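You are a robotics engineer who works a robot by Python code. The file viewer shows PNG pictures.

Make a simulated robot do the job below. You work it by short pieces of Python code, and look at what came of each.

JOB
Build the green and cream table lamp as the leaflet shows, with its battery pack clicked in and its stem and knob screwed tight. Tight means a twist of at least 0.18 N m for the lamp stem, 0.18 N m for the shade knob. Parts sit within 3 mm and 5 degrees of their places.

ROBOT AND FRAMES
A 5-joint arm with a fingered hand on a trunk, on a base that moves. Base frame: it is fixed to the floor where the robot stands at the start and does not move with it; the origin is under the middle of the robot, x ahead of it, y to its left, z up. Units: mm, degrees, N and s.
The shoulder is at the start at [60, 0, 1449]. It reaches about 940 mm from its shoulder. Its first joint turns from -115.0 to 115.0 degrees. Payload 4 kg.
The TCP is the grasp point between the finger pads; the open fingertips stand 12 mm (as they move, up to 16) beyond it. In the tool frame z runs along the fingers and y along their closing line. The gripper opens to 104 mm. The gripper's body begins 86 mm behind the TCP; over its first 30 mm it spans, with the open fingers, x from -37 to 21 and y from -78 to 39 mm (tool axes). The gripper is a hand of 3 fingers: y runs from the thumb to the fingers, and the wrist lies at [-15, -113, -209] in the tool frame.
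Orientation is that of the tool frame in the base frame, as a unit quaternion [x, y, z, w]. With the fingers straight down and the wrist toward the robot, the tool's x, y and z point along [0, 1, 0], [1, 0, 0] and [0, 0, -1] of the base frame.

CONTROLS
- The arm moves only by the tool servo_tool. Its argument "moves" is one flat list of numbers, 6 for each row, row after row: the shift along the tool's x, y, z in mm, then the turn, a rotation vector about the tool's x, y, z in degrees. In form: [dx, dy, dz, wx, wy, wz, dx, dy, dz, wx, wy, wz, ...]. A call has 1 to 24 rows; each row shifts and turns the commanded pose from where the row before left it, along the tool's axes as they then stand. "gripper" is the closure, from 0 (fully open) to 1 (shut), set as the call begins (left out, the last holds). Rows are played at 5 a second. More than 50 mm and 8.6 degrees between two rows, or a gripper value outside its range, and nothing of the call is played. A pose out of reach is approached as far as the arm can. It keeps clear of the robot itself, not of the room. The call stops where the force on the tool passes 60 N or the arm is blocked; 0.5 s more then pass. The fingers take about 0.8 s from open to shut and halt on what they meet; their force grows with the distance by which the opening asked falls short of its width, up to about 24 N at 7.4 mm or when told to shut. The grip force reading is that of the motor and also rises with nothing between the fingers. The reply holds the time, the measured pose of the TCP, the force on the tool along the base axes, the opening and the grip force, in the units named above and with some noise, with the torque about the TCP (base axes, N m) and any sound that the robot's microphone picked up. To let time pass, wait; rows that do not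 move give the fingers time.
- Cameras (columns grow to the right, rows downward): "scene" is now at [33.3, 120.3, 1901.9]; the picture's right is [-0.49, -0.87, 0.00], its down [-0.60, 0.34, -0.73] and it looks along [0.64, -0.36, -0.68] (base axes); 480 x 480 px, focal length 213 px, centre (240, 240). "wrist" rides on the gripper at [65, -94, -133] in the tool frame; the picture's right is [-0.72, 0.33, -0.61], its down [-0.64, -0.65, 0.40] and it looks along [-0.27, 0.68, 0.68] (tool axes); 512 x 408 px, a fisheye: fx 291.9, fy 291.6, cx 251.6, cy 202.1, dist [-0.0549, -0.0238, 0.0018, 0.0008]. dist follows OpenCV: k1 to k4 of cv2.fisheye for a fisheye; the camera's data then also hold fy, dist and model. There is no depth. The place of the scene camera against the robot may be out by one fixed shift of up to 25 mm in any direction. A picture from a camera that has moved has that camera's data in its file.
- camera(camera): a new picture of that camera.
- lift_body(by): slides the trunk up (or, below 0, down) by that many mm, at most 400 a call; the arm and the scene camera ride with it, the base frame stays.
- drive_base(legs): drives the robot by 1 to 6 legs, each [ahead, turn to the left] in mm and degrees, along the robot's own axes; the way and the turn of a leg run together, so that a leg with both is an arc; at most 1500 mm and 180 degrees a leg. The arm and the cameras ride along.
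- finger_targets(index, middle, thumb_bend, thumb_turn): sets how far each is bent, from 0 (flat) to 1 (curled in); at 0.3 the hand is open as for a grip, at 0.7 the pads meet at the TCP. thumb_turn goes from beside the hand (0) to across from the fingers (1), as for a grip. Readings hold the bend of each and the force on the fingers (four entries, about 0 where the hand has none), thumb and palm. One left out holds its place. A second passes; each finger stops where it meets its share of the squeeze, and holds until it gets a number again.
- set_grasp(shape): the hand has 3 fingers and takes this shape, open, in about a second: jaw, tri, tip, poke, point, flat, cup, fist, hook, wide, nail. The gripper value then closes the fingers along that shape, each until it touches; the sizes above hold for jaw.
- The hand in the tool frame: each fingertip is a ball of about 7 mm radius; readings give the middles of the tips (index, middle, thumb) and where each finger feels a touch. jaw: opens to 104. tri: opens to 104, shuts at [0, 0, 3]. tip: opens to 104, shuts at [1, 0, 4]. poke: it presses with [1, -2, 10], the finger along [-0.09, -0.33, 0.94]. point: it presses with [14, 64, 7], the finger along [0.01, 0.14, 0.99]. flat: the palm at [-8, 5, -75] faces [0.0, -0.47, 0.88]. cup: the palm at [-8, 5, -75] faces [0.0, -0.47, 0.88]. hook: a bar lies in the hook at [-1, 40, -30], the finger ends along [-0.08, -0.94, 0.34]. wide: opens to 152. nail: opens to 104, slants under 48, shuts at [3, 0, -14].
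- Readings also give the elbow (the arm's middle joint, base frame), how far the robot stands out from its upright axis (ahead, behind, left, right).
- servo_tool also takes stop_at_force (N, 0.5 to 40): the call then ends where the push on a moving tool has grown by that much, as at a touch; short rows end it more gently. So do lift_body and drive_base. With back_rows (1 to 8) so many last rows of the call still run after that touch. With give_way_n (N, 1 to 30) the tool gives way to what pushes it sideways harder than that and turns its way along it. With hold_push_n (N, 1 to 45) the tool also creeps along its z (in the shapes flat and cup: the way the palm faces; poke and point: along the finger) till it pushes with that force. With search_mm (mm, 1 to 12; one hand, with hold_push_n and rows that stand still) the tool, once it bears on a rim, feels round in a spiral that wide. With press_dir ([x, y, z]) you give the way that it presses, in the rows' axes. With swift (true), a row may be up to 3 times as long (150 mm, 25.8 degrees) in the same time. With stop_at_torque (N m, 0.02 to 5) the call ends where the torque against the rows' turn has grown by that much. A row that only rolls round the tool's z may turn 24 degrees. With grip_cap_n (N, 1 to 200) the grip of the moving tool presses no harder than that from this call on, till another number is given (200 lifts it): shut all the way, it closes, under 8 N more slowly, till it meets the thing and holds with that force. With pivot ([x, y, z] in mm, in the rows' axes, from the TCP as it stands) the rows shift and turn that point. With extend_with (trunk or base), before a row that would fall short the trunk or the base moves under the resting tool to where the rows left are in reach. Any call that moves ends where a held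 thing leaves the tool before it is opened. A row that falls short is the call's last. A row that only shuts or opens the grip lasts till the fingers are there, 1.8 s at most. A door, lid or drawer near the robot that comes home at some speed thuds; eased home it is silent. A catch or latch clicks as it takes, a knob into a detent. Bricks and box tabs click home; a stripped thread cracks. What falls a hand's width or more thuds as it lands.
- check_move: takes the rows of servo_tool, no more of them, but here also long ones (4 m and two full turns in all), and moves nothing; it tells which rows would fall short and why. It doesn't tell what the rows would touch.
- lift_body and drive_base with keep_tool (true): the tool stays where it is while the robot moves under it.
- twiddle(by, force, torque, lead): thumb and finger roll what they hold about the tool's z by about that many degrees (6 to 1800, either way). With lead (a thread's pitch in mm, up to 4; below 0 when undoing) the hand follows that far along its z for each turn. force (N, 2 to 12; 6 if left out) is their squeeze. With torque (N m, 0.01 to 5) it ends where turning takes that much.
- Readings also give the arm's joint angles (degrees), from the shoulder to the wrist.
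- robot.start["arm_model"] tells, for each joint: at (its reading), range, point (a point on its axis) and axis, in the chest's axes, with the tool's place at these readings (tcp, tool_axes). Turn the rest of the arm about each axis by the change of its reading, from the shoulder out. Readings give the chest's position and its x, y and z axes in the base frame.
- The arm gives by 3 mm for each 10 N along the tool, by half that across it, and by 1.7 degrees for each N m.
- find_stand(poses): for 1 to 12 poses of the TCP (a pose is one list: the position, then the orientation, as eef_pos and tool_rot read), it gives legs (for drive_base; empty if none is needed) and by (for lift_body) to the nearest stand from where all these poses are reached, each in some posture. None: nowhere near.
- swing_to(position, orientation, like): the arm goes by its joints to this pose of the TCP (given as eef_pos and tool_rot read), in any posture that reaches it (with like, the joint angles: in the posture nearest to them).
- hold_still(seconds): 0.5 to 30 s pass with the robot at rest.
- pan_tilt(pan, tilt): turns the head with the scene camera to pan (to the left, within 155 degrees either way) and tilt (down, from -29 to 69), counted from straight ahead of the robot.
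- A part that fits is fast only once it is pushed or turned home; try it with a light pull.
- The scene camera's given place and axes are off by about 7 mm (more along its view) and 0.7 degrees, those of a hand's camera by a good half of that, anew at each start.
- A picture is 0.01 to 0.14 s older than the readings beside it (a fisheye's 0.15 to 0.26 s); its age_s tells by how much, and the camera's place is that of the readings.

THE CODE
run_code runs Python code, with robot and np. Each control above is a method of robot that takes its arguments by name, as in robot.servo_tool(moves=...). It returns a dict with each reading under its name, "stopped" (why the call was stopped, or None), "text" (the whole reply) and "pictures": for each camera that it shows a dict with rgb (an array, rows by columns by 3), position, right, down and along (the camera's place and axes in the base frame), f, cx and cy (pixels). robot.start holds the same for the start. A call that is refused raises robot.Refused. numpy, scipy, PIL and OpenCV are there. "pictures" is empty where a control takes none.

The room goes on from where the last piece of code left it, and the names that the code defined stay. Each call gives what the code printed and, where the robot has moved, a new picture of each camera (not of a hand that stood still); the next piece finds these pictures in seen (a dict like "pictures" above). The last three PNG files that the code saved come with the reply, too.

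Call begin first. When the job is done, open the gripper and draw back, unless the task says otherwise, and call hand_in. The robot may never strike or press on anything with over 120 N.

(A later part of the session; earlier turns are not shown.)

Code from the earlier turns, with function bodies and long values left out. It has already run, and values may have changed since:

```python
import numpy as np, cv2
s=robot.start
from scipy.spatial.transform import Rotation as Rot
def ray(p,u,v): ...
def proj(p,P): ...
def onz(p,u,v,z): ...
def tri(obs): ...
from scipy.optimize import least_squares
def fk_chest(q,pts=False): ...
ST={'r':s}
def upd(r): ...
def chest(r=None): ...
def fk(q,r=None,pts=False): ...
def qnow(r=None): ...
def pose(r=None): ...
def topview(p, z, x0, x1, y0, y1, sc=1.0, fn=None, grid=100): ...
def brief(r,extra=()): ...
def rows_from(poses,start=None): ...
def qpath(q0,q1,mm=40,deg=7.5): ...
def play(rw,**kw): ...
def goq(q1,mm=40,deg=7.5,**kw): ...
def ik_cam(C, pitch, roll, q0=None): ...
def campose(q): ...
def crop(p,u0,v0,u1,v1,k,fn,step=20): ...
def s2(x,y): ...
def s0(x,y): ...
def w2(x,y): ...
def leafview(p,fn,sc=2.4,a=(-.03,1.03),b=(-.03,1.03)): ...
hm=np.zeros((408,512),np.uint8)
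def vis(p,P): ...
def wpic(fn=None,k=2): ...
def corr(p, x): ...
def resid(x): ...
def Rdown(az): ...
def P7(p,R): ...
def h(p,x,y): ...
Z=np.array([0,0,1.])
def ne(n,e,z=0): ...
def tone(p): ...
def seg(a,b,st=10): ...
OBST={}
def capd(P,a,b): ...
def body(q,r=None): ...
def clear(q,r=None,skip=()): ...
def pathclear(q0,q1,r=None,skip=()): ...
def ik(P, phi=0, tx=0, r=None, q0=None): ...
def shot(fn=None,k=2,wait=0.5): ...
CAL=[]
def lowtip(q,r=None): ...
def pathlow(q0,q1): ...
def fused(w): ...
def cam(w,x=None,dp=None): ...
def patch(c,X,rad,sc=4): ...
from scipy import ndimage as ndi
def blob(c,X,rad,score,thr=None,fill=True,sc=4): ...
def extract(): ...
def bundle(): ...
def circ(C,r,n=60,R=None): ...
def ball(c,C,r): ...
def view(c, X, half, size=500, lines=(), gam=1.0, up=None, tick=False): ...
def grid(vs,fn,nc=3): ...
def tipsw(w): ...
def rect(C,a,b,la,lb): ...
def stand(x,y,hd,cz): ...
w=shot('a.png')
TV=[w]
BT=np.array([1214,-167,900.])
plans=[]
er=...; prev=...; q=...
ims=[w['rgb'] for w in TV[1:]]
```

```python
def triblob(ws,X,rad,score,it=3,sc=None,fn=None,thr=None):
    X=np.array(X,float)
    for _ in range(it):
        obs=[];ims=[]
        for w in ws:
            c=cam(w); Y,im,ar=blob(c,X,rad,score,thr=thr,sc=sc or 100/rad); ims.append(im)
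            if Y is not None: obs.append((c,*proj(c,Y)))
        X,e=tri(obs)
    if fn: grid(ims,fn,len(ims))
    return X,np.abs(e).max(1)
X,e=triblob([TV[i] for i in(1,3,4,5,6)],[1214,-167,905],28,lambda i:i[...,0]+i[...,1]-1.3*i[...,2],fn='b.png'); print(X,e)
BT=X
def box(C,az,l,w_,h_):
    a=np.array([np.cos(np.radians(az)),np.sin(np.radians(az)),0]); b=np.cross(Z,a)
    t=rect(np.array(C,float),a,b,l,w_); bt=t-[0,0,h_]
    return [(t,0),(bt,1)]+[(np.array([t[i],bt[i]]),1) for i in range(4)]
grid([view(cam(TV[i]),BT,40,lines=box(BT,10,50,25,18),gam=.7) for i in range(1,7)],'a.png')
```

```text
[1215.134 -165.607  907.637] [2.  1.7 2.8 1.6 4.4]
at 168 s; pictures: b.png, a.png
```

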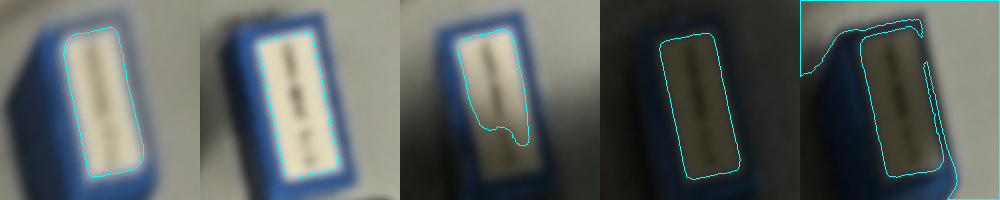

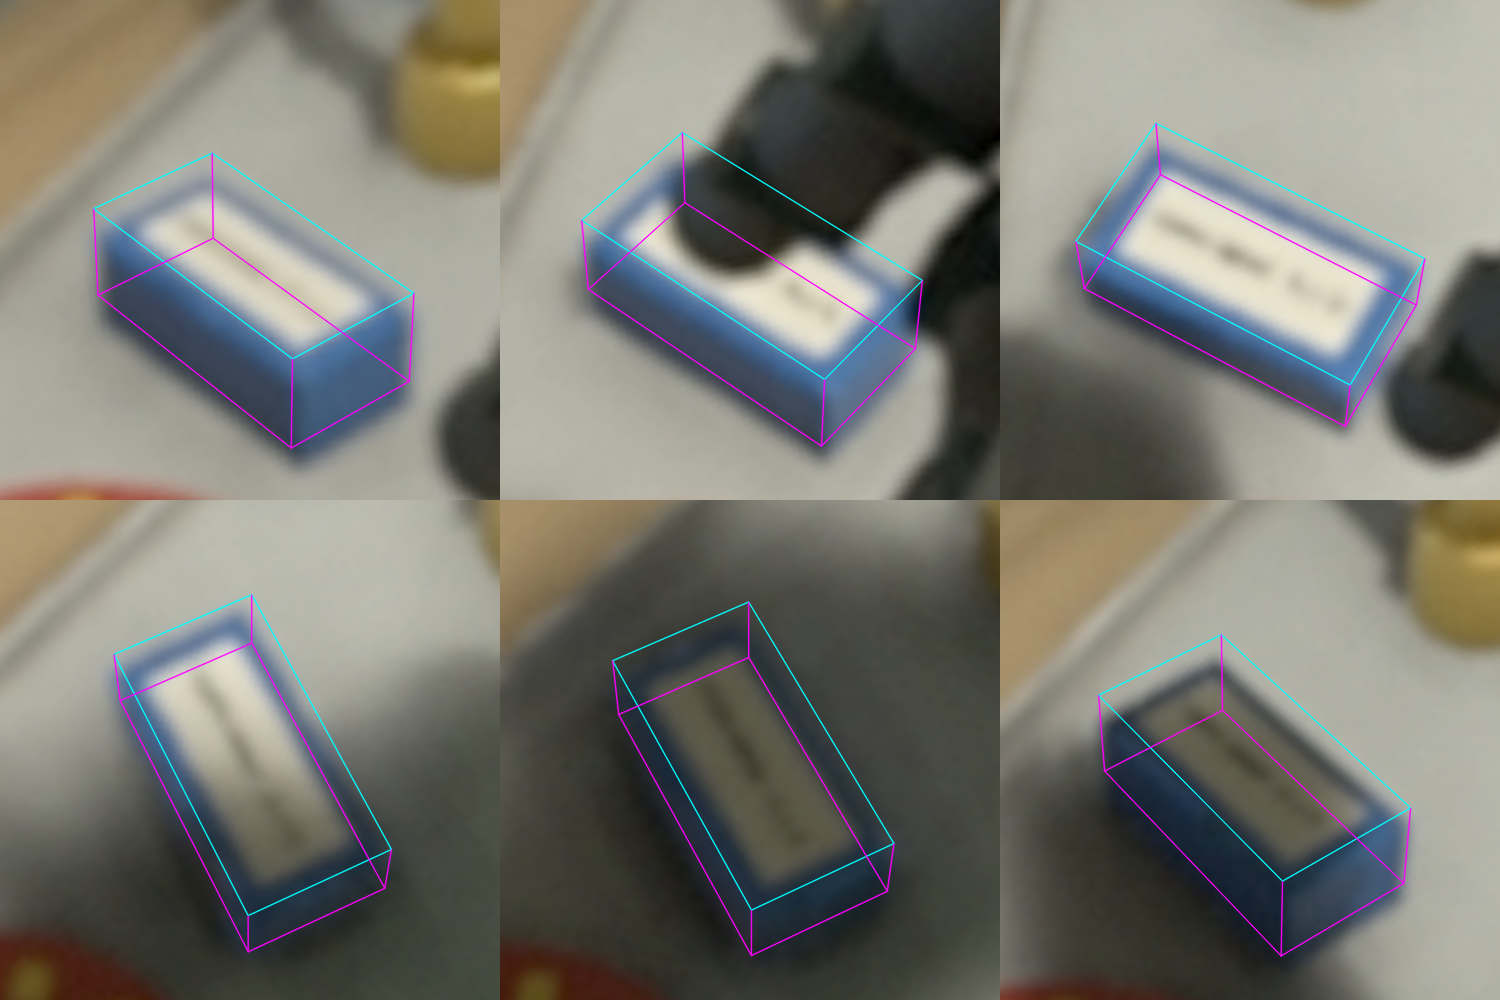

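```python
from scipy.spatial import ConvexHull
def sample(img,uv):
    return np.stack([ndi.map_coordinates(img[...,k],[uv[...,1],uv[...,0]],order=1,mode='nearest') for k in range(3)],-1)
def fit_sil(cs,model,x0,prior,srch=(4,2.5,2),score=None,keep=None,step=2.5,ming=4,verbose=True):
    # model(x)-> list of convex point sets; keep(body index, P3d, uv, view index)-> bool mask
    x0=np.array(x0,float); x=x0.copy(); prior=np.array(prior,float); fr=prior>0
    for sr in srch:
        E=[]; B=model(x)
        for vi,c in enumerate(cs):
            img=c['rgb'].astype(float)
            for bi,P in enumerate(B):
                uv=proj(c,P); hv=ConvexHull(uv).vertices; cen=uv[hv].mean(0); I=[];Jx=[];T=[]; acc=0
                for a,b in zip(hv,np.roll(hv,-1)):
                    L=np.linalg.norm(uv[b]-uv[a])
                    while acc<L: I.append(a);Jx.append(b);T.append(acc/L); acc+=step
                    acc-=L
                I=np.array(I);Jx=np.array(Jx);T=np.array(T)[:,None]
                P3=P[I]*(1-T)+P[Jx]*T; u=proj(c,P3); d=proj(c,P3+0.01*(P[Jx]-P[I]))-u; d/=np.linalg.norm(d,axis=1)[:,None]+1e-12
                nrm=np.stack([d[:,1],-d[:,0]],1); nrm*=np.sign(((u-cen)*nrm).sum(1))[:,None]
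                ts=np.arange(-sr-1,sr+1.01,.25)
                prof=sum(sample(img,u[:,None]+ts[None,:,None]*nrm[:,None]+k*d[:,None]) for k in(-1,0,1))/3
                if score is None: g=np.linalg.norm(prof[:,8:]-prof[:,:-8],axis=2)/2
                else: sc_=score(prof); g=(sc_[:,:-8]-sc_[:,8:])/2
                tt=ts[4:-4]; j=g.argmax(1); gm=g.max(1)
                wgt=np.clip(g-0.7*gm[:,None],0,None)*(np.abs(tt[None]-tt[j][:,None])<2); te=(wgt*tt).sum(1)/(wgt.sum(1)+1e-9)
                ok=(gm>ming)&(j>0)&(j<len(tt)-1)&(u[:,0]>4)&(u[:,0]<508)&(u[:,1]>4)&(u[:,1]<404)
                if keep is not None: ok&=keep(bi,P3,u,vi)
                if ok.sum(): E.append((c,bi,I[ok],Jx[ok],T[ok],(u+te[:,None]*nrm)[ok],nrm[ok]))
        def f(v):
            y=x.copy(); y[fr]=v; B=model(y)
            return np.concatenate([((proj(c,B[bi][I]*(1-T)+B[bi][Jx]*T)-ed)*n).sum(1)/0.3 for c,bi,I,Jx,T,ed,n in E]+[(v-x0[fr])/prior[fr]])
        o=least_squares(f,x[fr],loss='cauchy',diff_step=None,x_scale=1.0); x[fr]=o.x
    res=o.fun[:-fr.sum()]*.3
    sd=np.zeros(len(x)); sd[fr]=np.sqrt(np.diag(np.linalg.pinv(o.jac.T@o.jac)))
    if verbose: print('fit',x.round(2),'sd',sd.round(2),'n',len(res),'med',np.median(np.abs(res)).round(2))
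    return x
def boxpts(x):
    a=np.array([np.cos(np.radians(x[3])),np.sin(np.radians(x[3])),0]); b=np.cross(Z,a)
    t=rect(np.array(x[:3]),a,b,x[4],x[5])[:4]; return [np.concatenate([t,t-[0,0,x[6]]])]
def nofinger(bi,P,u,vi): return hm[np.clip(u[:,1],0,407).astype(int),np.clip(u[:,0],0,511).astype(int)]==0
blue=lambda p:2*(p[...,2]-p[...,0])-0.3*p[...,1]
cs=[cam(w) for w in TV[1:]]
xb=fit_sil(cs,boxpts,[1215,-165.6,904.5,10,48,24,18],[5,5,5,5,3,3,3],score=blue,keep=nofinger)
def cyl(C,z0,z1,r0,r1=None,R=None):
    r1=r0 if r1 is None else r1; ax=Z if R is None else R[:,2]
    return np.concatenate([circ(np.array(C)+ax*z0,r0,73,R)[:-1],circ(np.array(C)+ax*z1,r1,73,R)[:-1]])
xr=fit_sil(cs,lambda x:[cyl(x[:3],-2,0,x[3])],[1162,-107,889,38],[5,5,5,3],score=lambda p:2*(p[...,0]-p[...,1]),keep=nofinger)
xw=fit_sil(cs,lambda x:[cyl(x[:3],-2,0,x[3])],[1103,-13,889,51],[5,5,5,3],keep=nofinger)
cs2=cs+[cam(TV[0])]+[cam(CAL[i]) for i in(2,5,8,10)]
xg=fit_sil(cs2,lambda x:[cyl([x[0],x[1],0],x[2],x[3],x[4],x[5])],[1066,-215,887,922,70,70],[8,8,5,8,5,5],srch=(7,4,2.5,2),score=lambda p:2*(p[...,1]-p[...,0]),keep=nofinger)
xs=fit_sil(cs2,lambda x:[cyl([x[0],x[1],0],x[2],x[3],x[4],x[5])],[982,-90,887,922,60,54],[8,8,5,8,5,5],srch=(7,4,2.5,2),score=lambda p:2*(p[...,0]-p[...,2]),keep=nofinger)
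xp=fit_sil([cam(w) for w in CAL],lambda x:[cyl([x[0],x[1],0],x[2],x[3],x[4])],[700,0.5,885,896,66],[5,5,5,5,3],score=lambda p:-p[...,0],keep=nofinger)
```

```text
fit [1215.57 -165.92  903.32   12.01   49.12   23.83   19.96] sd [0.18 0.09 0.27 0.21 0.2  0.15 0.31] n 260 med 0.29
fit [1165.82 -107.96  886.69   39.56] sd [0.08 0.05 0.16 0.04] n 489 med 0.26
fit [1107.06  -12.77  887.24   50.86] sd [0.05 0.05 0.14 0.04] n 592 med 0.26
fit [1073.87 -218.98  884.56  919.79   67.19   69.52] sd [0.06 0.11 0.21 0.17 0.15 0.08] n 541 med 0.3
fit [986.07 -92.13 884.17 916.52  59.39  54.77] sd [0.05 0.04 0.2  0.14 0.05 0.07] n 749 med 0.32
fit [700.45   0.26 883.87 895.13  65.66] sd [0.03 0.02 0.12 0.1  0.03] n 1652 med 0.26
at 168 s; pictures: none, as the robot has not moved
```

```python
def rings(C,zr,R=None):
    ax=Z if R is None else R[:,2]
    return [circ(np.array([C[0],C[1],C[2] if len(C)>2 else 0.])+ax*z,r,R=R) for z,r in zr]
vs=[]
for i in (1,4,6): vs.append(view(cam(TV[i]),[*xw[:2],893],25,360,rings(xw[:2],[(887.2,8),(897,8),(897,3.5)])))
vs.append(view(cam(TV[1]),[*xr[:2],893],25,360,rings(xr[:2],[(887,8),(897,8),(897,3.5)])))
for i in (3,6): vs.append(view(cam(TV[i]),[*xr[:2],893],25,360,rings(xr[:2],[(887,8),(897,8),(897,3.5)])))
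for w in (TV[5],CAL[8]): vs.append(view(cam(w),[*xg[:2],925],30,360,rings(xg[:2],[(920,15),(932,15),(932,4.5)])))
for w in (TV[1],TV[5],CAL[8]): vs.append(view(cam(w),[*xs[:2],920],30,360,rings(xs[:2],[(916.5,14),(925,14),(925,3.5)])))
vs.append(view(cam(TV[5]),[1125,-300,895],30,360,rings([1125,-300],[(884,10),(902,10)])))
grid(vs,'a.png',4)
SM=np.array([1243.,-228])
grid([view(cam(TV[i]),[*SM,975],110,700,rings(SM,[(884,11),(902,11),(1019,11),(1069,3)])) for i in(1,4)],'b.png',2)
```

```text
at 168 s; pictures: a.png, b.png
```

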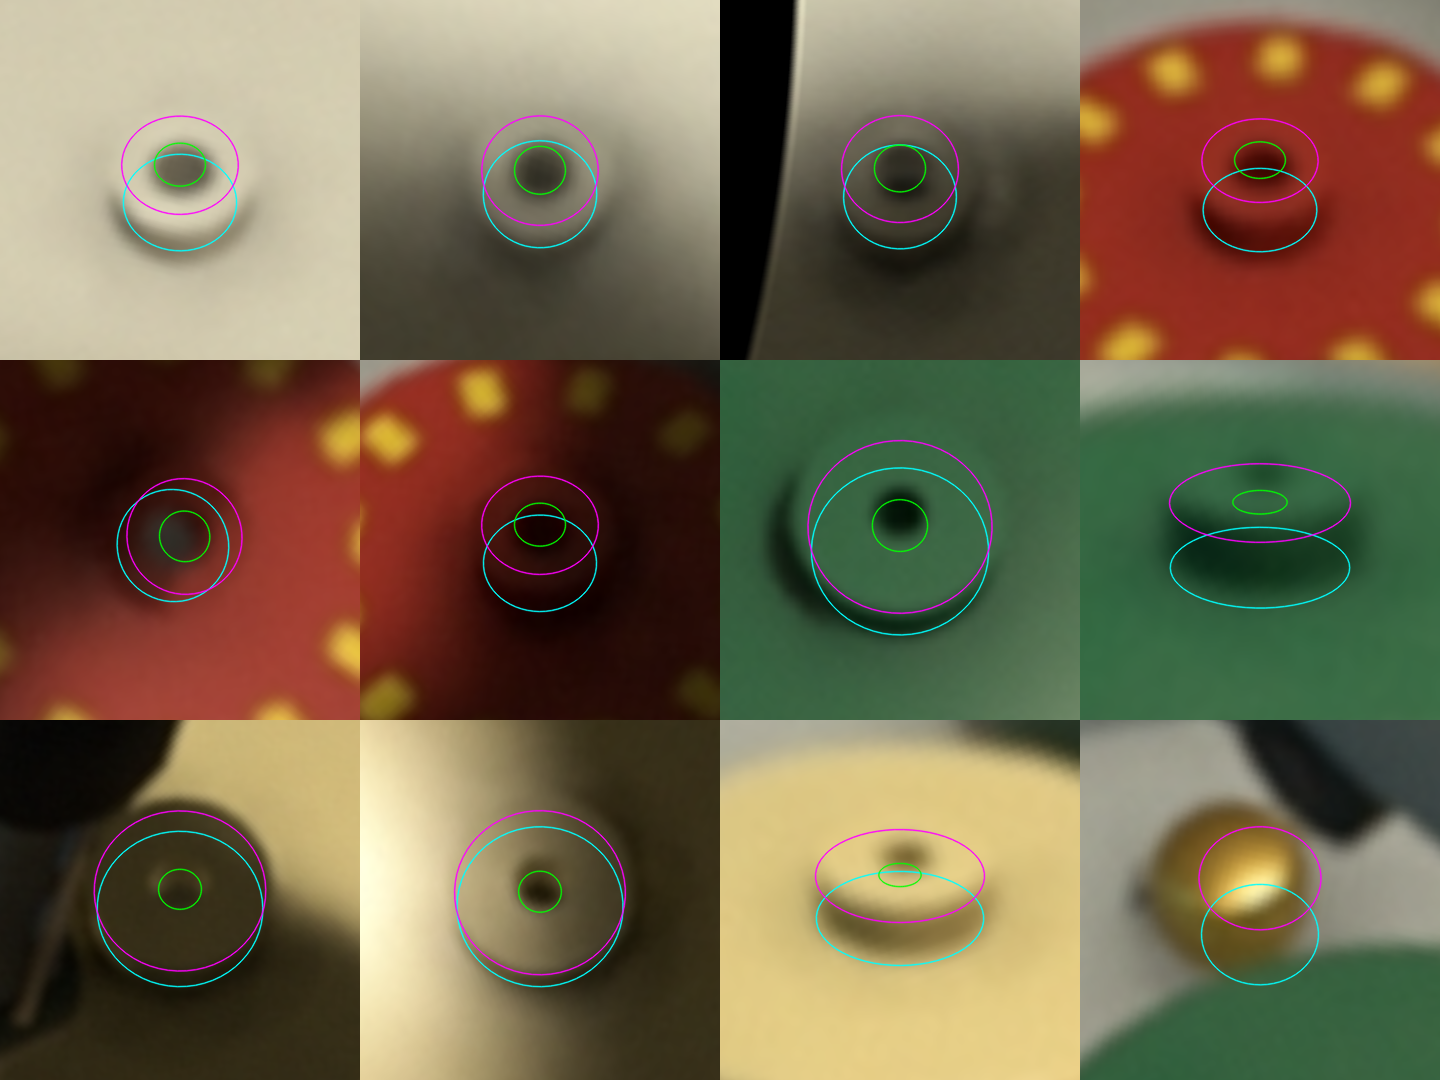

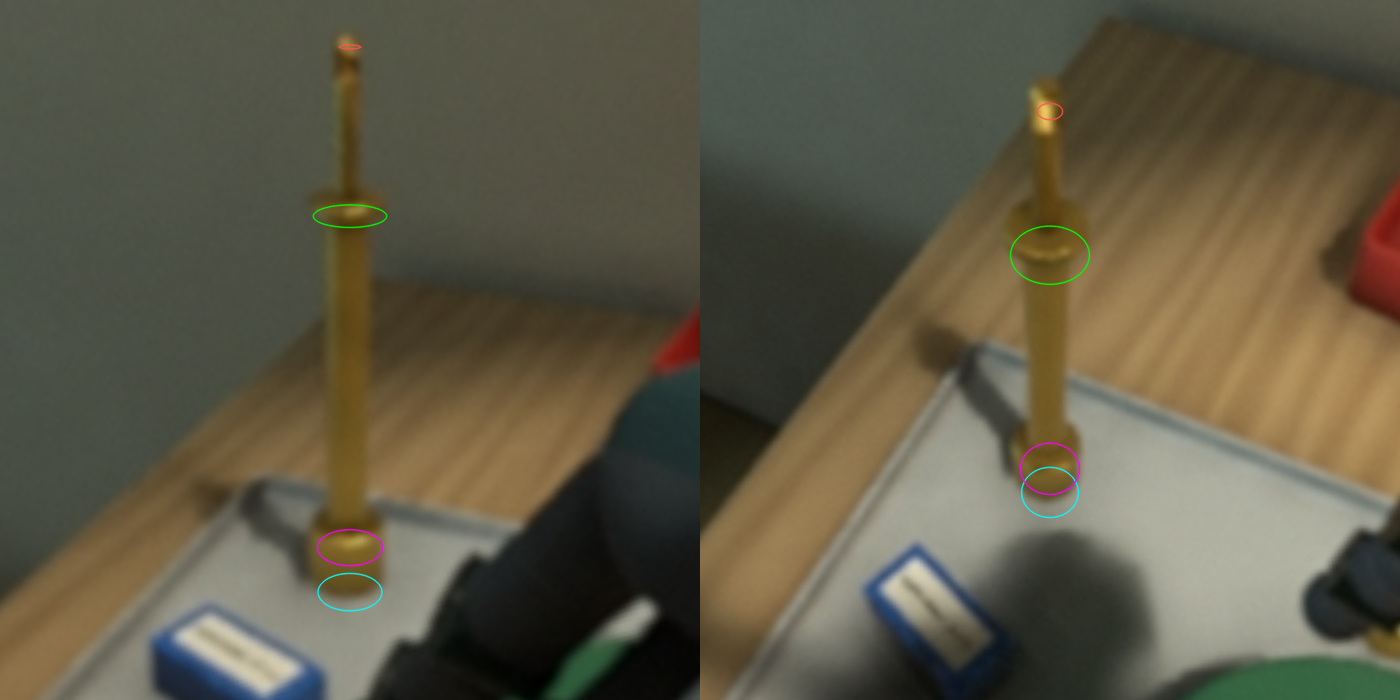

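```python
OBST['stem']=seg([1247,-228,885],[1247,-228,1075],5)
def cur(r=None):
    r=r or ST['r']; p1,R1=pose(r); p2,R2=fk(qnow(r),r); R=Rot.from_matrix([R1,R2]).mean().as_matrix()
    return (2*p1+p2)/3 if False else p1,np.degrees(np.arcsin(R[2,0])),-np.degrees(np.arcsin(R[2,1]))
def yaz(R): return np.degrees(np.arctan2(R[1,1],R[0,1]))
def cpath(P1,phi1=None,tx1=None,mm=25,deg=4,start=None,r=None):
    P0,f0,t0=start or cur(); P1=np.array(P1,float); phi1=f0 if phi1 is None else phi1; tx1=t0 if tx1 is None else tx1
    n=max(1,int(np.ceil(max(np.linalg.norm(P1-P0)/mm,abs(phi1-f0)*1.6/deg,abs(tx1-t0)/deg))))
    qs=[];q=qnow()
    for t in np.linspace(0,1,n+1):
        q,er=ik(P0+(P1-P0)*t,f0+(phi1-f0)*t,t0+(tx1-t0)*t,q0=q,r=r)
        if er>0.5: raise RuntimeError(f'unreachable {P0+(P1-P0)*t} {er}')
        qs.append(q)
    ps=[fk(q,r) for q in qs]
    return qs,rows_from(ps[1:],ps[0])
def move(P,phi=None,tx=None,mm=25,deg=4,minc=10,skip=(),tail=0,start=None,**kw):
    qs,rw=cpath(P,phi,tx,mm,deg,start)
    c=min(clear(q,skip=skip) for q in qs)
    if c[0]<minc: raise RuntimeError(f'too close {c}')
    if tail: rw=np.vstack([rw,np.zeros((tail,6))])
    r=play(rw,**kw)
    if r['stopped']: print('STOPPED',r['stopped'])
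    return r
def rel(d,**kw): return move(cur()[0]+np.array(d,float),**kw)
def phi_for(P,az,tx=0):
    f=0
    for _ in range(8):
        q,_=ik(P,f,tx); e=(az-yaz(fk(q)[1])+180)%360-180
        q2,_=ik(P,f+1,tx); f+=np.clip(e/((yaz(fk(q2)[1])-yaz(fk(q)[1])+180)%360-180),-20,20)
    return f
def st(r=None,extra=()):
    r=r or ST['r']; upd(r); P,f,t=cur(r)
    print(f"t={r['time']} P={P} phi={f:.1f} tx={t:.1f} yaz={yaz(pose(r)[1]):.1f} F={r.get('mean force',r['wrist_force'])} T={r['torque']} w={r['width']} g={r['grip_force']} ff={r['finger forces']} tips={r['fingertips']} stop={r['stopped']}")
    known=set(s.keys())|{'mean force',"joints allow a turn about the tool's z of"}
    for k in r:
        if k not in known: print('   ',k,':',r[k])
    return r
G=np.array([1215.6,-165.9,899.]); ph=phi_for(G,12); print(ph)
for dz in(0,30,60,100):
    q,er=ik(G+[0,0,dz],ph); print(dz,q.round(1),er,clear(q),clear(q,skip=('stem',)),fk(q)[1][:,2])
```

```text
-18.37384924790247
0 [  8.   79.4  55.4   4.5 -28.9] 3.865352482534945e-12 (51.3, 'stem', 'hand') (69.6, 'leaflet', 'fore') [ 0.066 -0.308 -0.949]
30 [  8.   75.   59.    5.3 -28.9] 2.2737367544323206e-13 (51.3, 'stem', 'hand') (83.6, 'leaflet', 'fore') [ 0.066 -0.308 -0.949]
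60 [  8.   70.9  61.9   6.5 -28.9] 4.547473508864641e-13 (51.3, 'stem', 'hand') (98.5, 'leaflet', 'fore') [ 0.066 -0.308 -0.949]
100 [  8.   65.9  64.8   8.6 -28.9] 2.2737367544323206e-13 (51.8, 'stem', 'palm') (119.8, 'leaflet', 'fore') [ 0.066 -0.308 -0.949]
at 168 s; pictures: none, as the robot has not moved
```

```python
move([1150,-150,1020],ph,0,gripper=0.36)
move(G+[0,0,45],ph,0)
w=shot(); st()
c=cam(w); p,R=c['fp']
xb=fit_sil(cs+[c],boxpts,xb,[5,5,5,5,3,3,3],score=blue,keep=nofinger)
tp=tipsw(w)
grid([view(c,xb[:3]+[0,0,15],70,700,box(xb[:3],*xb[3:])+[(ball(c,t,7),2) for t in tp]+[(ball(c,t+G-p,7),3) for t in (tp[0],tp[2])],gam=.7)],'a.png',1)
```

```text
t=172.0 P=[1214.6 -167.1  946.2] phi=-18.5 tx=-0.1 yaz=12.0 F=[0.15, -0.21, 0.03] T=[-0.01, 0.0, 0.0] w=66.8 g=0.0 ff=[0.0, 0.0, 0.0, 0.0, 0.0, 0.0] tips=[[0.1, 40.0, 4.2], [-9.2, -3.5, -46.6], [0.4, -41.4, 3.1]] stop=None
fit [1215.3  -165.99  902.8    11.78   49.77   24.28   19.4 ] sd [0.14 0.09 0.19 0.16 0.14 0.15 0.28] n 351 med 0.28
at 172 s; pictures: scene, wrist, a.png
```

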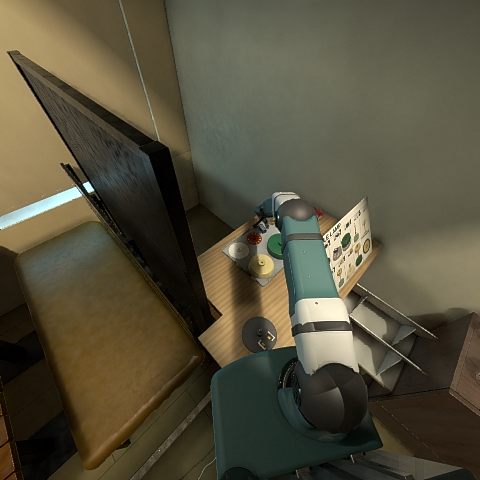

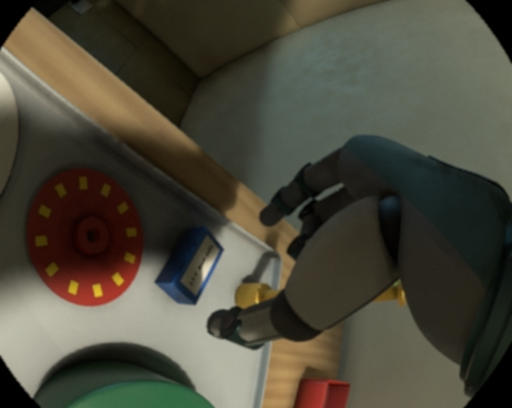

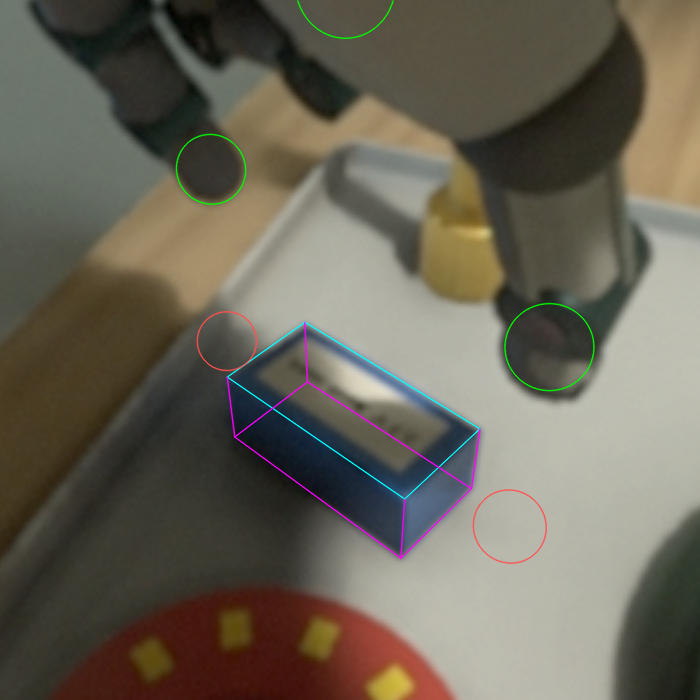

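```python
R=pose()[1]; G=np.array([xb[0],xb[1],896.])-3.5*R[:,2]
robot.servo_tool(moves=[0]*6,gripper=0.40)
move(G,ph,0,mm=10,stop_at_force=4); st()
r=upd(robot.servo_tool(moves=[0]*18,gripper=1,grip_cap_n=8)); st()
rel([0,0,30],mm=8,tail=2); st()
w=shot('a.png')
```

```text
t=174.9 P=[1215.5 -164.   898. ] phi=-18.3 tx=-0.0 yaz=12.1 F=[0.2, -0.6, -0.4] T=[0.0, 0.03, 0.01] w=62.4 g=0.0 ff=[0.0, 0.0, 0.0, 0.1, 0.0, 0.0] tips=[[-0.2, 37.7, 3.7], [-9.2, -3.5, -46.6], [-0.2, -39.5, 3.3]] stop=None
t=178.2 P=[1215.6 -164.1  898.3] phi=-18.3 tx=-0.1 yaz=12.0 F=[-0.05, 0.01, 0.1] T=[-0.01, 0.01, -0.01] w=0.0 g=7.4 ff=[0.0, 0.0, 0.0, 0.0, 0.0, 0.0] tips=[[2.1, 3.0, 3.7], [-9.5, -3.6, -52.4], [0.5, -5.7, 3.2]] stop=None
t=179.7 P=[1215.2 -164.4  927.7] phi=-18.3 tx=-0.1 yaz=12.1 F=[-0.16, 0.14, -0.32] T=[0.01, 0.01, -0.01] w=0.0 g=8.0 ff=[0.1, 0.0, 0.0, 0.0, 0.0, 0.0] tips=[[1.6, 1.7, 3.7], [-8.2, -4.3, -47.5], [-0.1, -8.5, 3.7]] stop=None
at 181 s; pictures: scene, wrist, a.png
```

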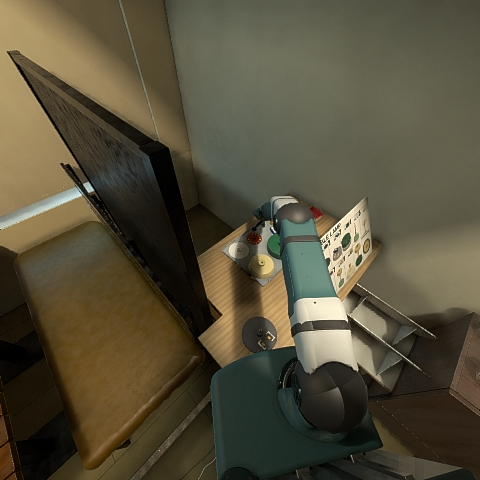

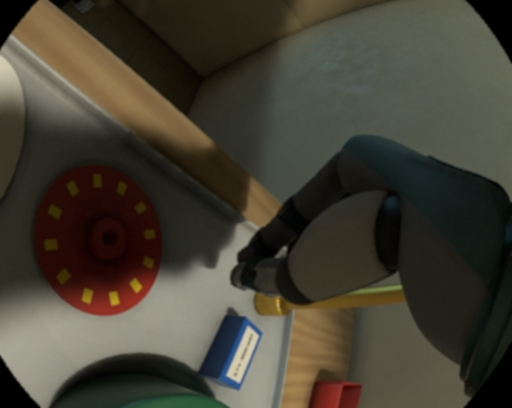

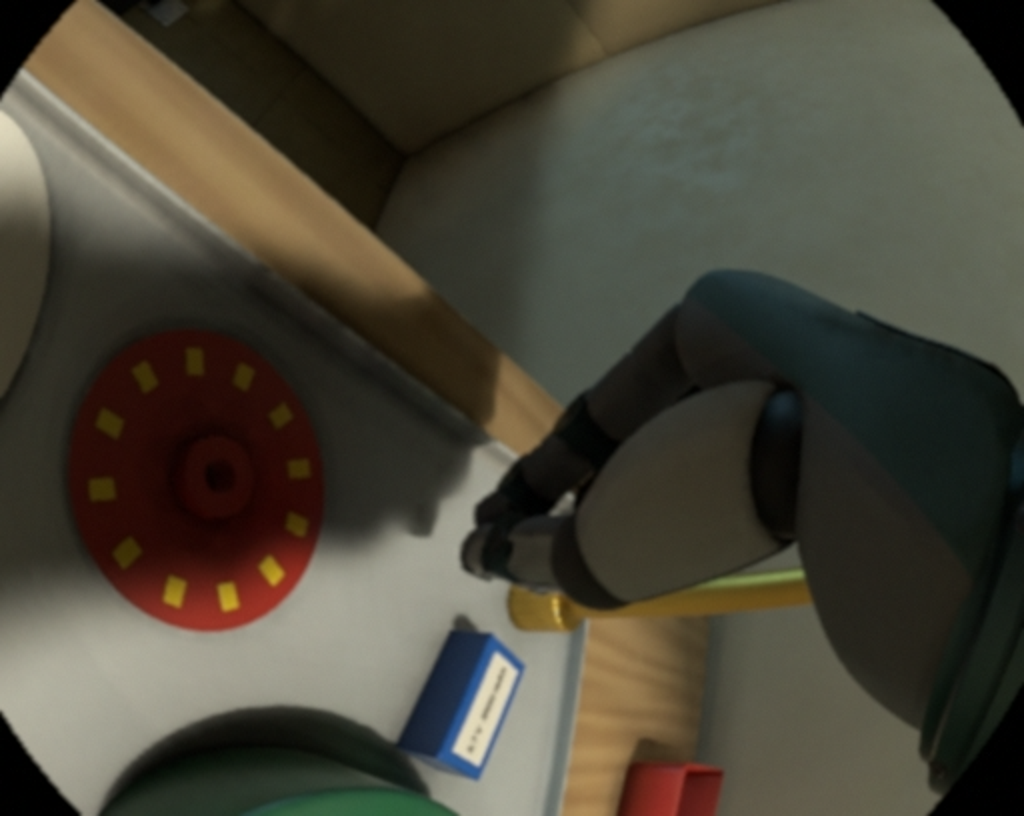

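```python
w1=w
move([1190,-150,1000],ph,0); robot.servo_tool(moves=[0]*6,gripper=0.0); w2=shot()
move([1130,-160,1030],0,0); w3=shot()
c=cam(w1); print(onz(c,488/2,705/2,903),onz(c,510/2,650/2,903),onz(c,463/2,762/2,903))
X=onz(c,488/2,705/2,903); d=onz(c,510/2,650/2,903)-onz(c,463/2,762/2,903)
xb=fit_sil([cam(w1),cam(w2),cam(w3)],boxpts,[X[0],X[1],903,np.degrees(np.arctan2(d[1],d[0])),50,24,19],[5,5,2,8,0,0,0],score=blue)
grid([view(cam(w),xb[:3],90,500,box(xb[:3],*xb[3:])+rings([1247,-228],[(884,13),(906,13)])+rings(xg[:2],[(920,69.5)]),gam=.7) for w in(w1,w2,w3)],'a.png')
```

```text
[1189.036 -223.374  903.   ] [1211.652 -218.703  903.   ] [1165.898 -227.606  903.   ]
fit [1186.72 -220.71  905.2    10.54   50.     24.     19.  ] sd [0.13 0.14 0.16 0.22 0.   0.   0.  ] n 190 med 0.47
at 194 s; pictures: scene, wrist, a.png
```

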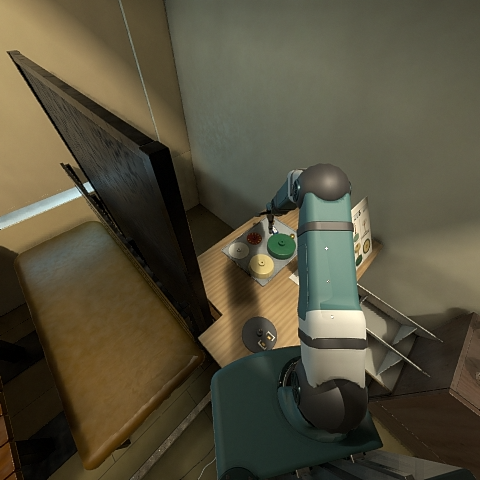

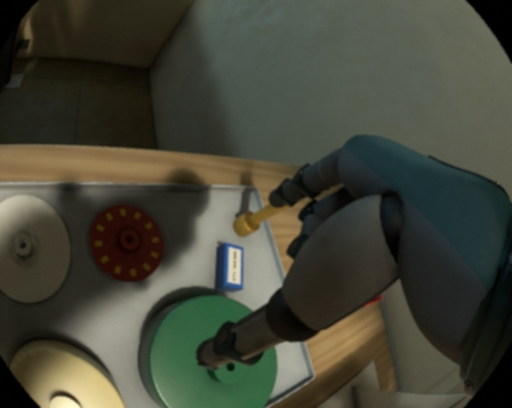

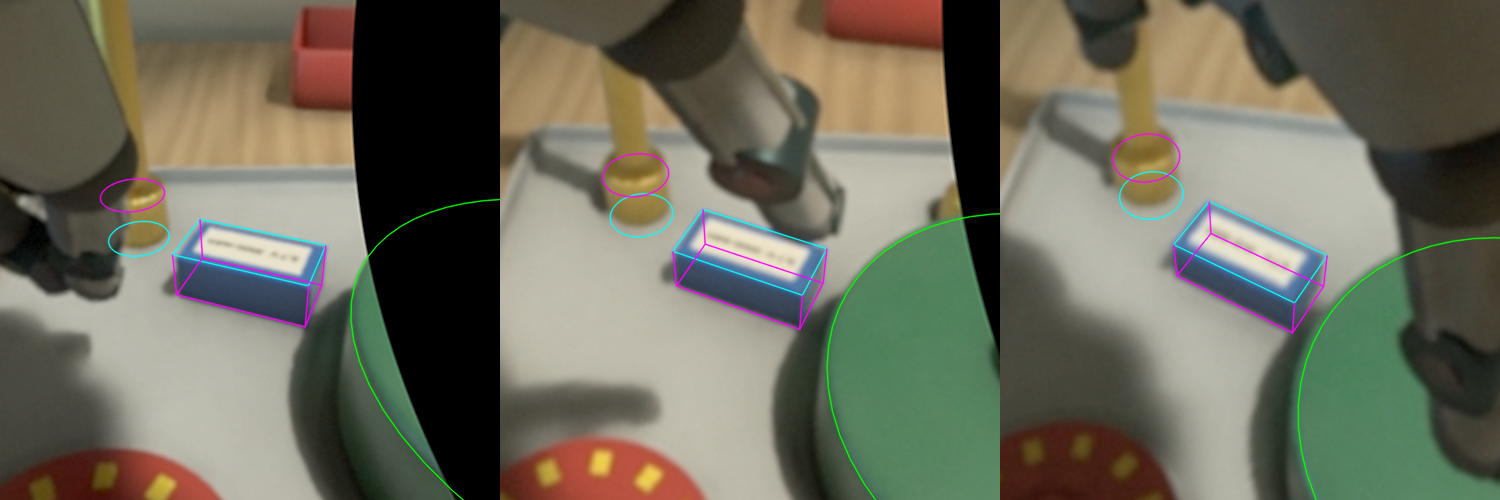

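```python
move([1080,-120,1060],0,0)
robot.pan_tilt(pan=-10,tilt=35)
ims=[]
for sh in('poke','point','tip'):
    r=robot.set_grasp(shape=sh)
    if sh=='tip': r=robot.servo_tool(moves=[0]*6,gripper=0.5)
    w=shot(); print(sh,w['r']['fingertips'],w['r']['bend']); c=cam(w); p,R=c['fp']
    v=view(c,p+R@np.array([0,0,-30.]),85,600,[ball(c,t,7) for t in tipsw(w)],gam=.6); ims.append(v)
grid(ims,'a.png')
```

```text
poke [[2.1, 2.1, 3.6], [-9.5, -4.1, -47.3], [6.7, -2.8, -41.1]] [0.7, 0.93, 1.0, 1.0]
point [[13.8, 63.0, -0.2], [-10.2, -8.1, -57.1], [17.8, 32.0, -27.1]] [0.28, 1.0, 0.99, 0.87]
tip [[-0.1, 33.3, 3.7], [-8.8, -4.6, -46.2], [0.2, -32.7, 2.9]] [0.5, 0.93, 0.51, 1.0]
at 205 s; pictures: scene, wrist, a.png
```

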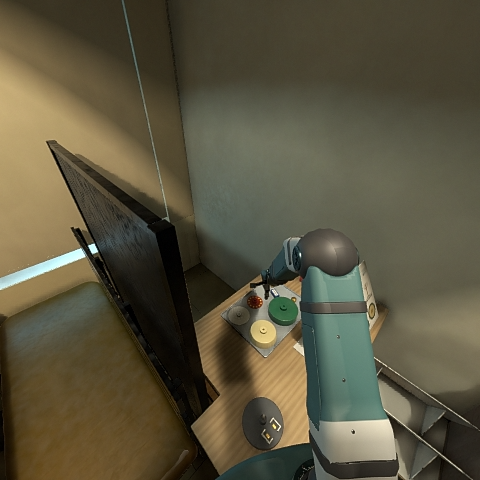

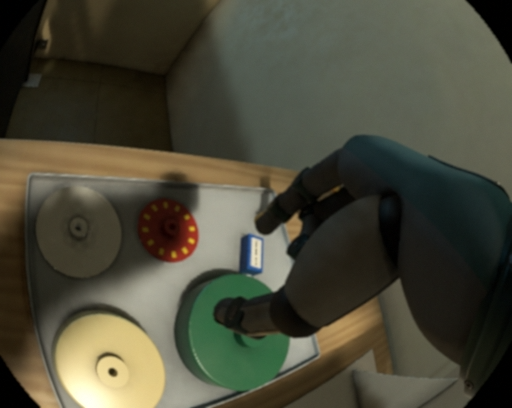

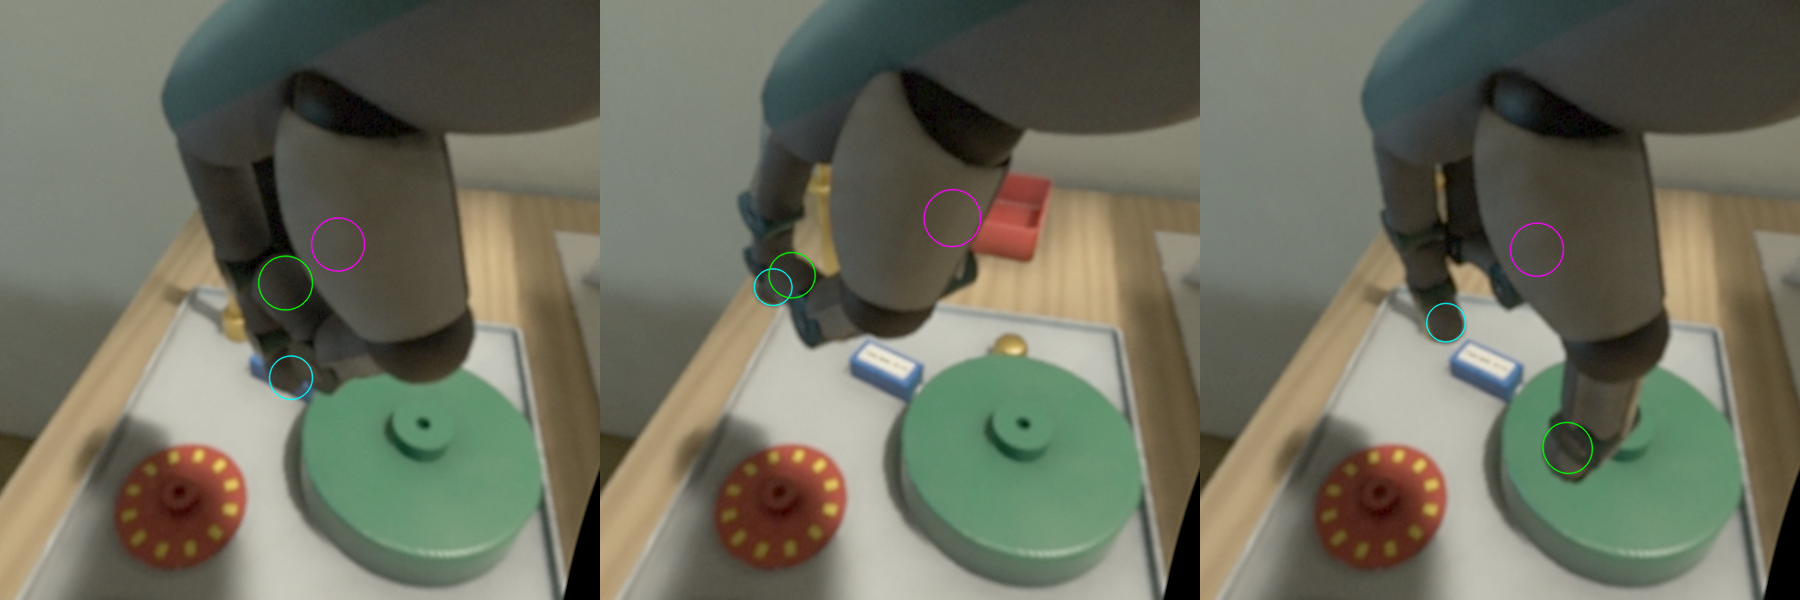

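```python
robot.set_grasp(shape='poke')
ims=[]
for tb,tt in((0.5,0.5),(0.4,0.0),(0.0,0.3)):
    r=robot.finger_targets(thumb_bend=tb,thumb_turn=tt)
    w=shot(); print(tb,tt,w['r']['fingertips'],w['r']['bend']); c=cam(w); p,R=c['fp']
    v=view(c,p+R@np.array([0,0,-30.]),130,600,[ball(c,t,7) for t in tipsw(w)],gam=.6); ims.append(v)
grid(ims,'a.png')
```

```text
0.5 0.5 [[2.8, -2.5, 1.7], [-9.0, -3.9, -47.0], [23.5, -11.2, -20.1]] [0.72, 0.93, 0.51, 0.81]
0.4 0.0 [[2.8, -2.5, 1.7], [-9.0, -3.9, -47.0], [40.6, -30.1, -7.8]] [0.72, 0.93, 0.5, 0.76]
0.0 0.3 [[2.8, -1.0, 2.5], [-9.0, -3.9, -47.0], [51.4, -64.7, -10.9]] [0.71, 0.93, 0.27, 0.66]
at 212 s; pictures: scene, wrist, a.png
```

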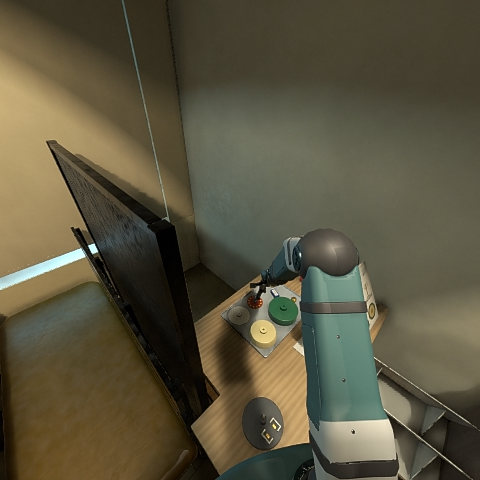

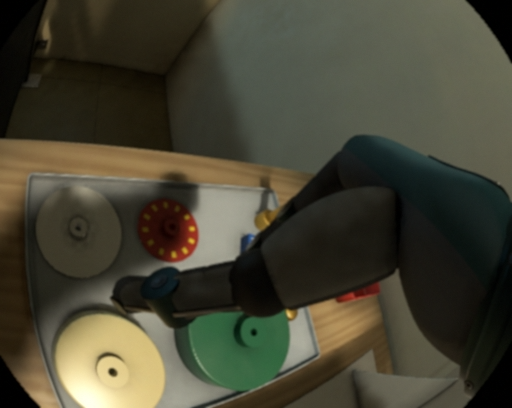

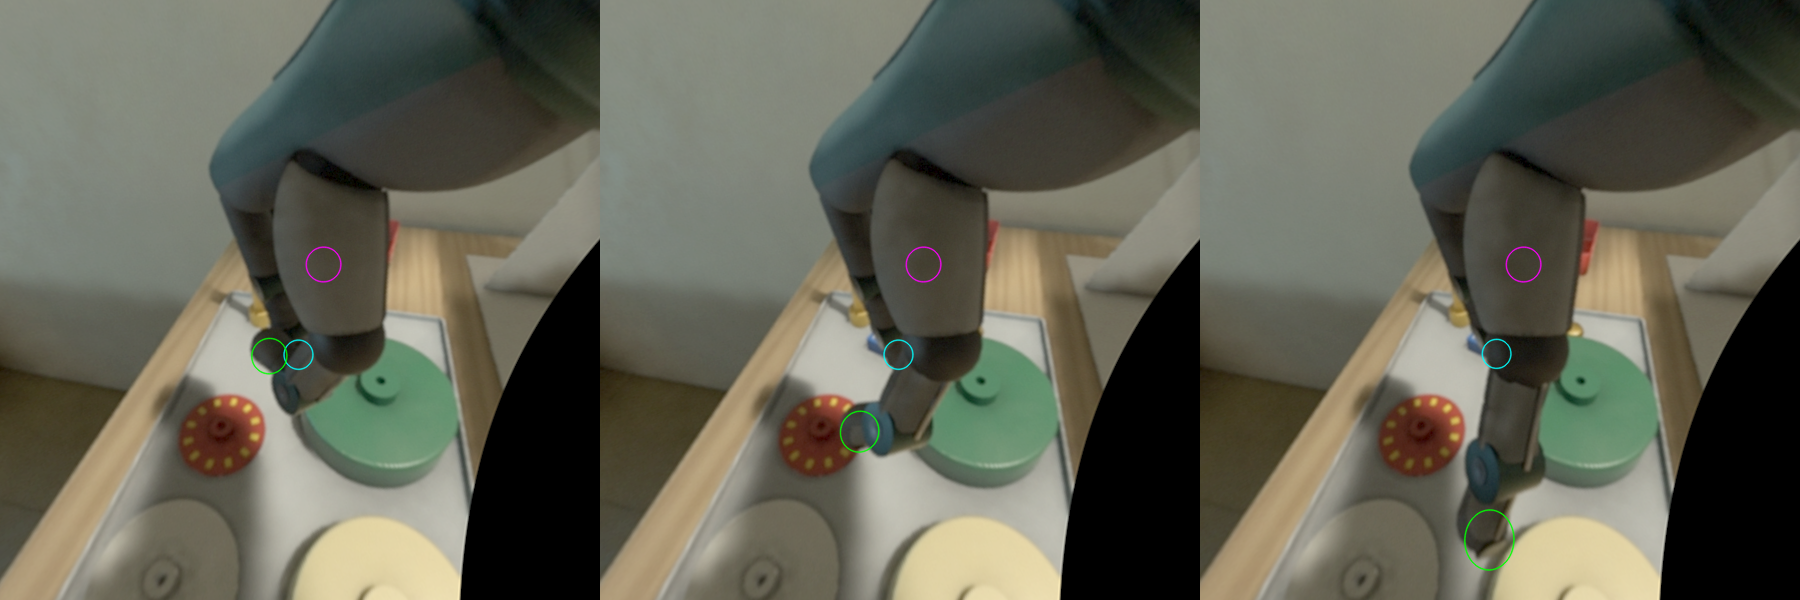

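```python
robot.set_grasp(shape='poke'); robot.hold_still(seconds=1.5); w=shot(); print(w['r']['fingertips'])
TIP=np.array([2,1,3.5])
def body(q,r=None):
    p,R,Pj=fk(q,r,True); T=lambda *v:p+R@np.array(v,float)
    B=dict(upper=(Pj[1],Pj[2],80),fore=(Pj[2],Pj[3],62),wrist=(Pj[3],Pj[4],58),hand=(Pj[4],T(-8,-40,-115),42),palm=(T(-8,-45,-90),T(-8,10,-85),31),cam=(T(65,-94,-133),T(60,-105,-150),25))
    wd=ST.get('open',52)
    B['f']=(T(-3,24,-70),T(-3,max(24,wd),-25),17); B['th']=(T(0,-50,-70),T(0,-max(30,wd),-20),16)
    return B
ST['open']=10
def tcp_for(tipP,phi,tx,tip=TIP):
    q,_=ik(tipP,phi,tx); return np.array(tipP)-fk(q)[1]@tip
def bframe(x):
    a=np.array([np.cos(np.radians(x[3])),np.sin(np.radians(x[3])),0]); return np.array([x[0],x[1],0]),a,np.cross(Z,a)
C,a,b=bframe(xb); T0_=C-17*a-26*b+896*Z; print(T0_)
for tx in(0,4,8):
    P=tcp_for(T0_,0,tx); q,_=ik(P,0,tx); print(tx,P,clear(q,skip=('stem',)),clear(q,skip=('leaflet',)))
```

```text
[[1.8, -1.0, 3.1], [-9.0, -3.9, -47.0], [6.2, -2.9, -41.4]]
[1174.763 -249.376  896.   ]
0 [1173.158 -250.933  899.5  ] (27.2, 'leaflet', 'fore') (44.1, 'stem', 'palm')
4 [1173.391 -251.015  899.561] (31.3, 'leaflet', 'fore') (40.0, 'stem', 'palm')
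8 [1173.627 -251.097  899.605] (32.5, 'leaflet', 'fore') (36.2, 'stem', 'palm')
at 215 s; pictures: scene, wrist
```

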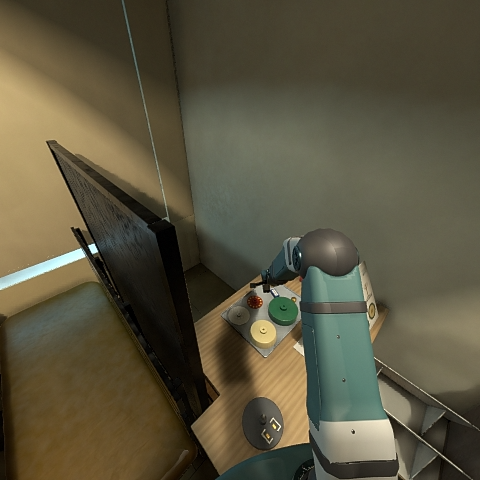

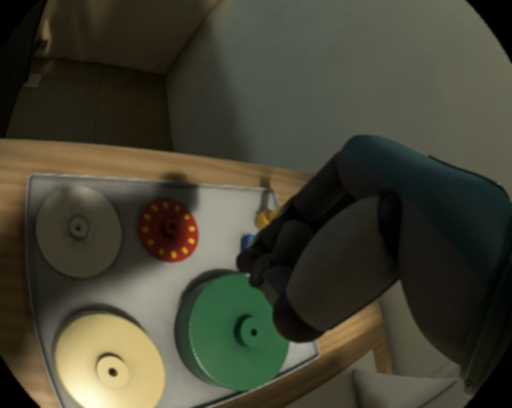

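```python
P=tcp_for(T0_,0,4)
move([1140,-215,1000],0,4); move(P+[0,0,45],0,4); st()
wA=shot()
move(P,0,4,mm=8,stop_at_force=2); st()
wB=shot()
if not ST['r']['stopped']:
    rel(28*b,mm=4,stop_at_force=3); st()
wC=shot()
grid([view(cam(w),xb[:3]+[0,0,20],90,500,[(ball(cam(w),tipsw(w)[0],7),2)],gam=.7) for w in(wA,wB,wC)],'a.png')
```

```text
t=217.9 P=[1171.4 -250.2  946.4] phi=0.0 tx=3.7 yaz=-19.6 F=[-0.1, 0.0, 0.1] T=[0.01, -0.03, -0.02] w=0.0 g=0.0 ff=[0.0, 0.0, 0.1, 0.0, 0.0, 0.1] tips=[[1.8, -1.0, 3.1], [-9.0, -3.9, -47.0], [6.2, -2.9, -41.4]] stop=None
t=220.7 P=[1173.2 -251.3  898.6] phi=0.1 tx=4.2 yaz=-19.6 F=[0.8, 0.5, -1.1] T=[0.0, -0.02, 0.01] w=0.0 g=0.1 ff=[0.0, 0.1, 0.0, 0.1, 0.0, 0.0] tips=[[1.8, -1.0, 3.1], [-9.0, -3.9, -47.0], [6.2, -2.9, -41.4]] stop=None
t=223.1 P=[1169.5 -224.8  898.2] phi=0.1 tx=4.1 yaz=-17.5 F=[0.0, 0.2, -0.1] T=[-0.02, -0.05, 0.03] w=0.0 g=0.1 ff=[0.1, 0.0, 0.0, 0.0, 0.0, 0.1] tips=[[1.8, -1.0, 3.1], [-9.0, -3.9, -47.0], [6.2, -2.9, -41.4]] stop=None
at 224 s; pictures: scene, wrist, a.png
```

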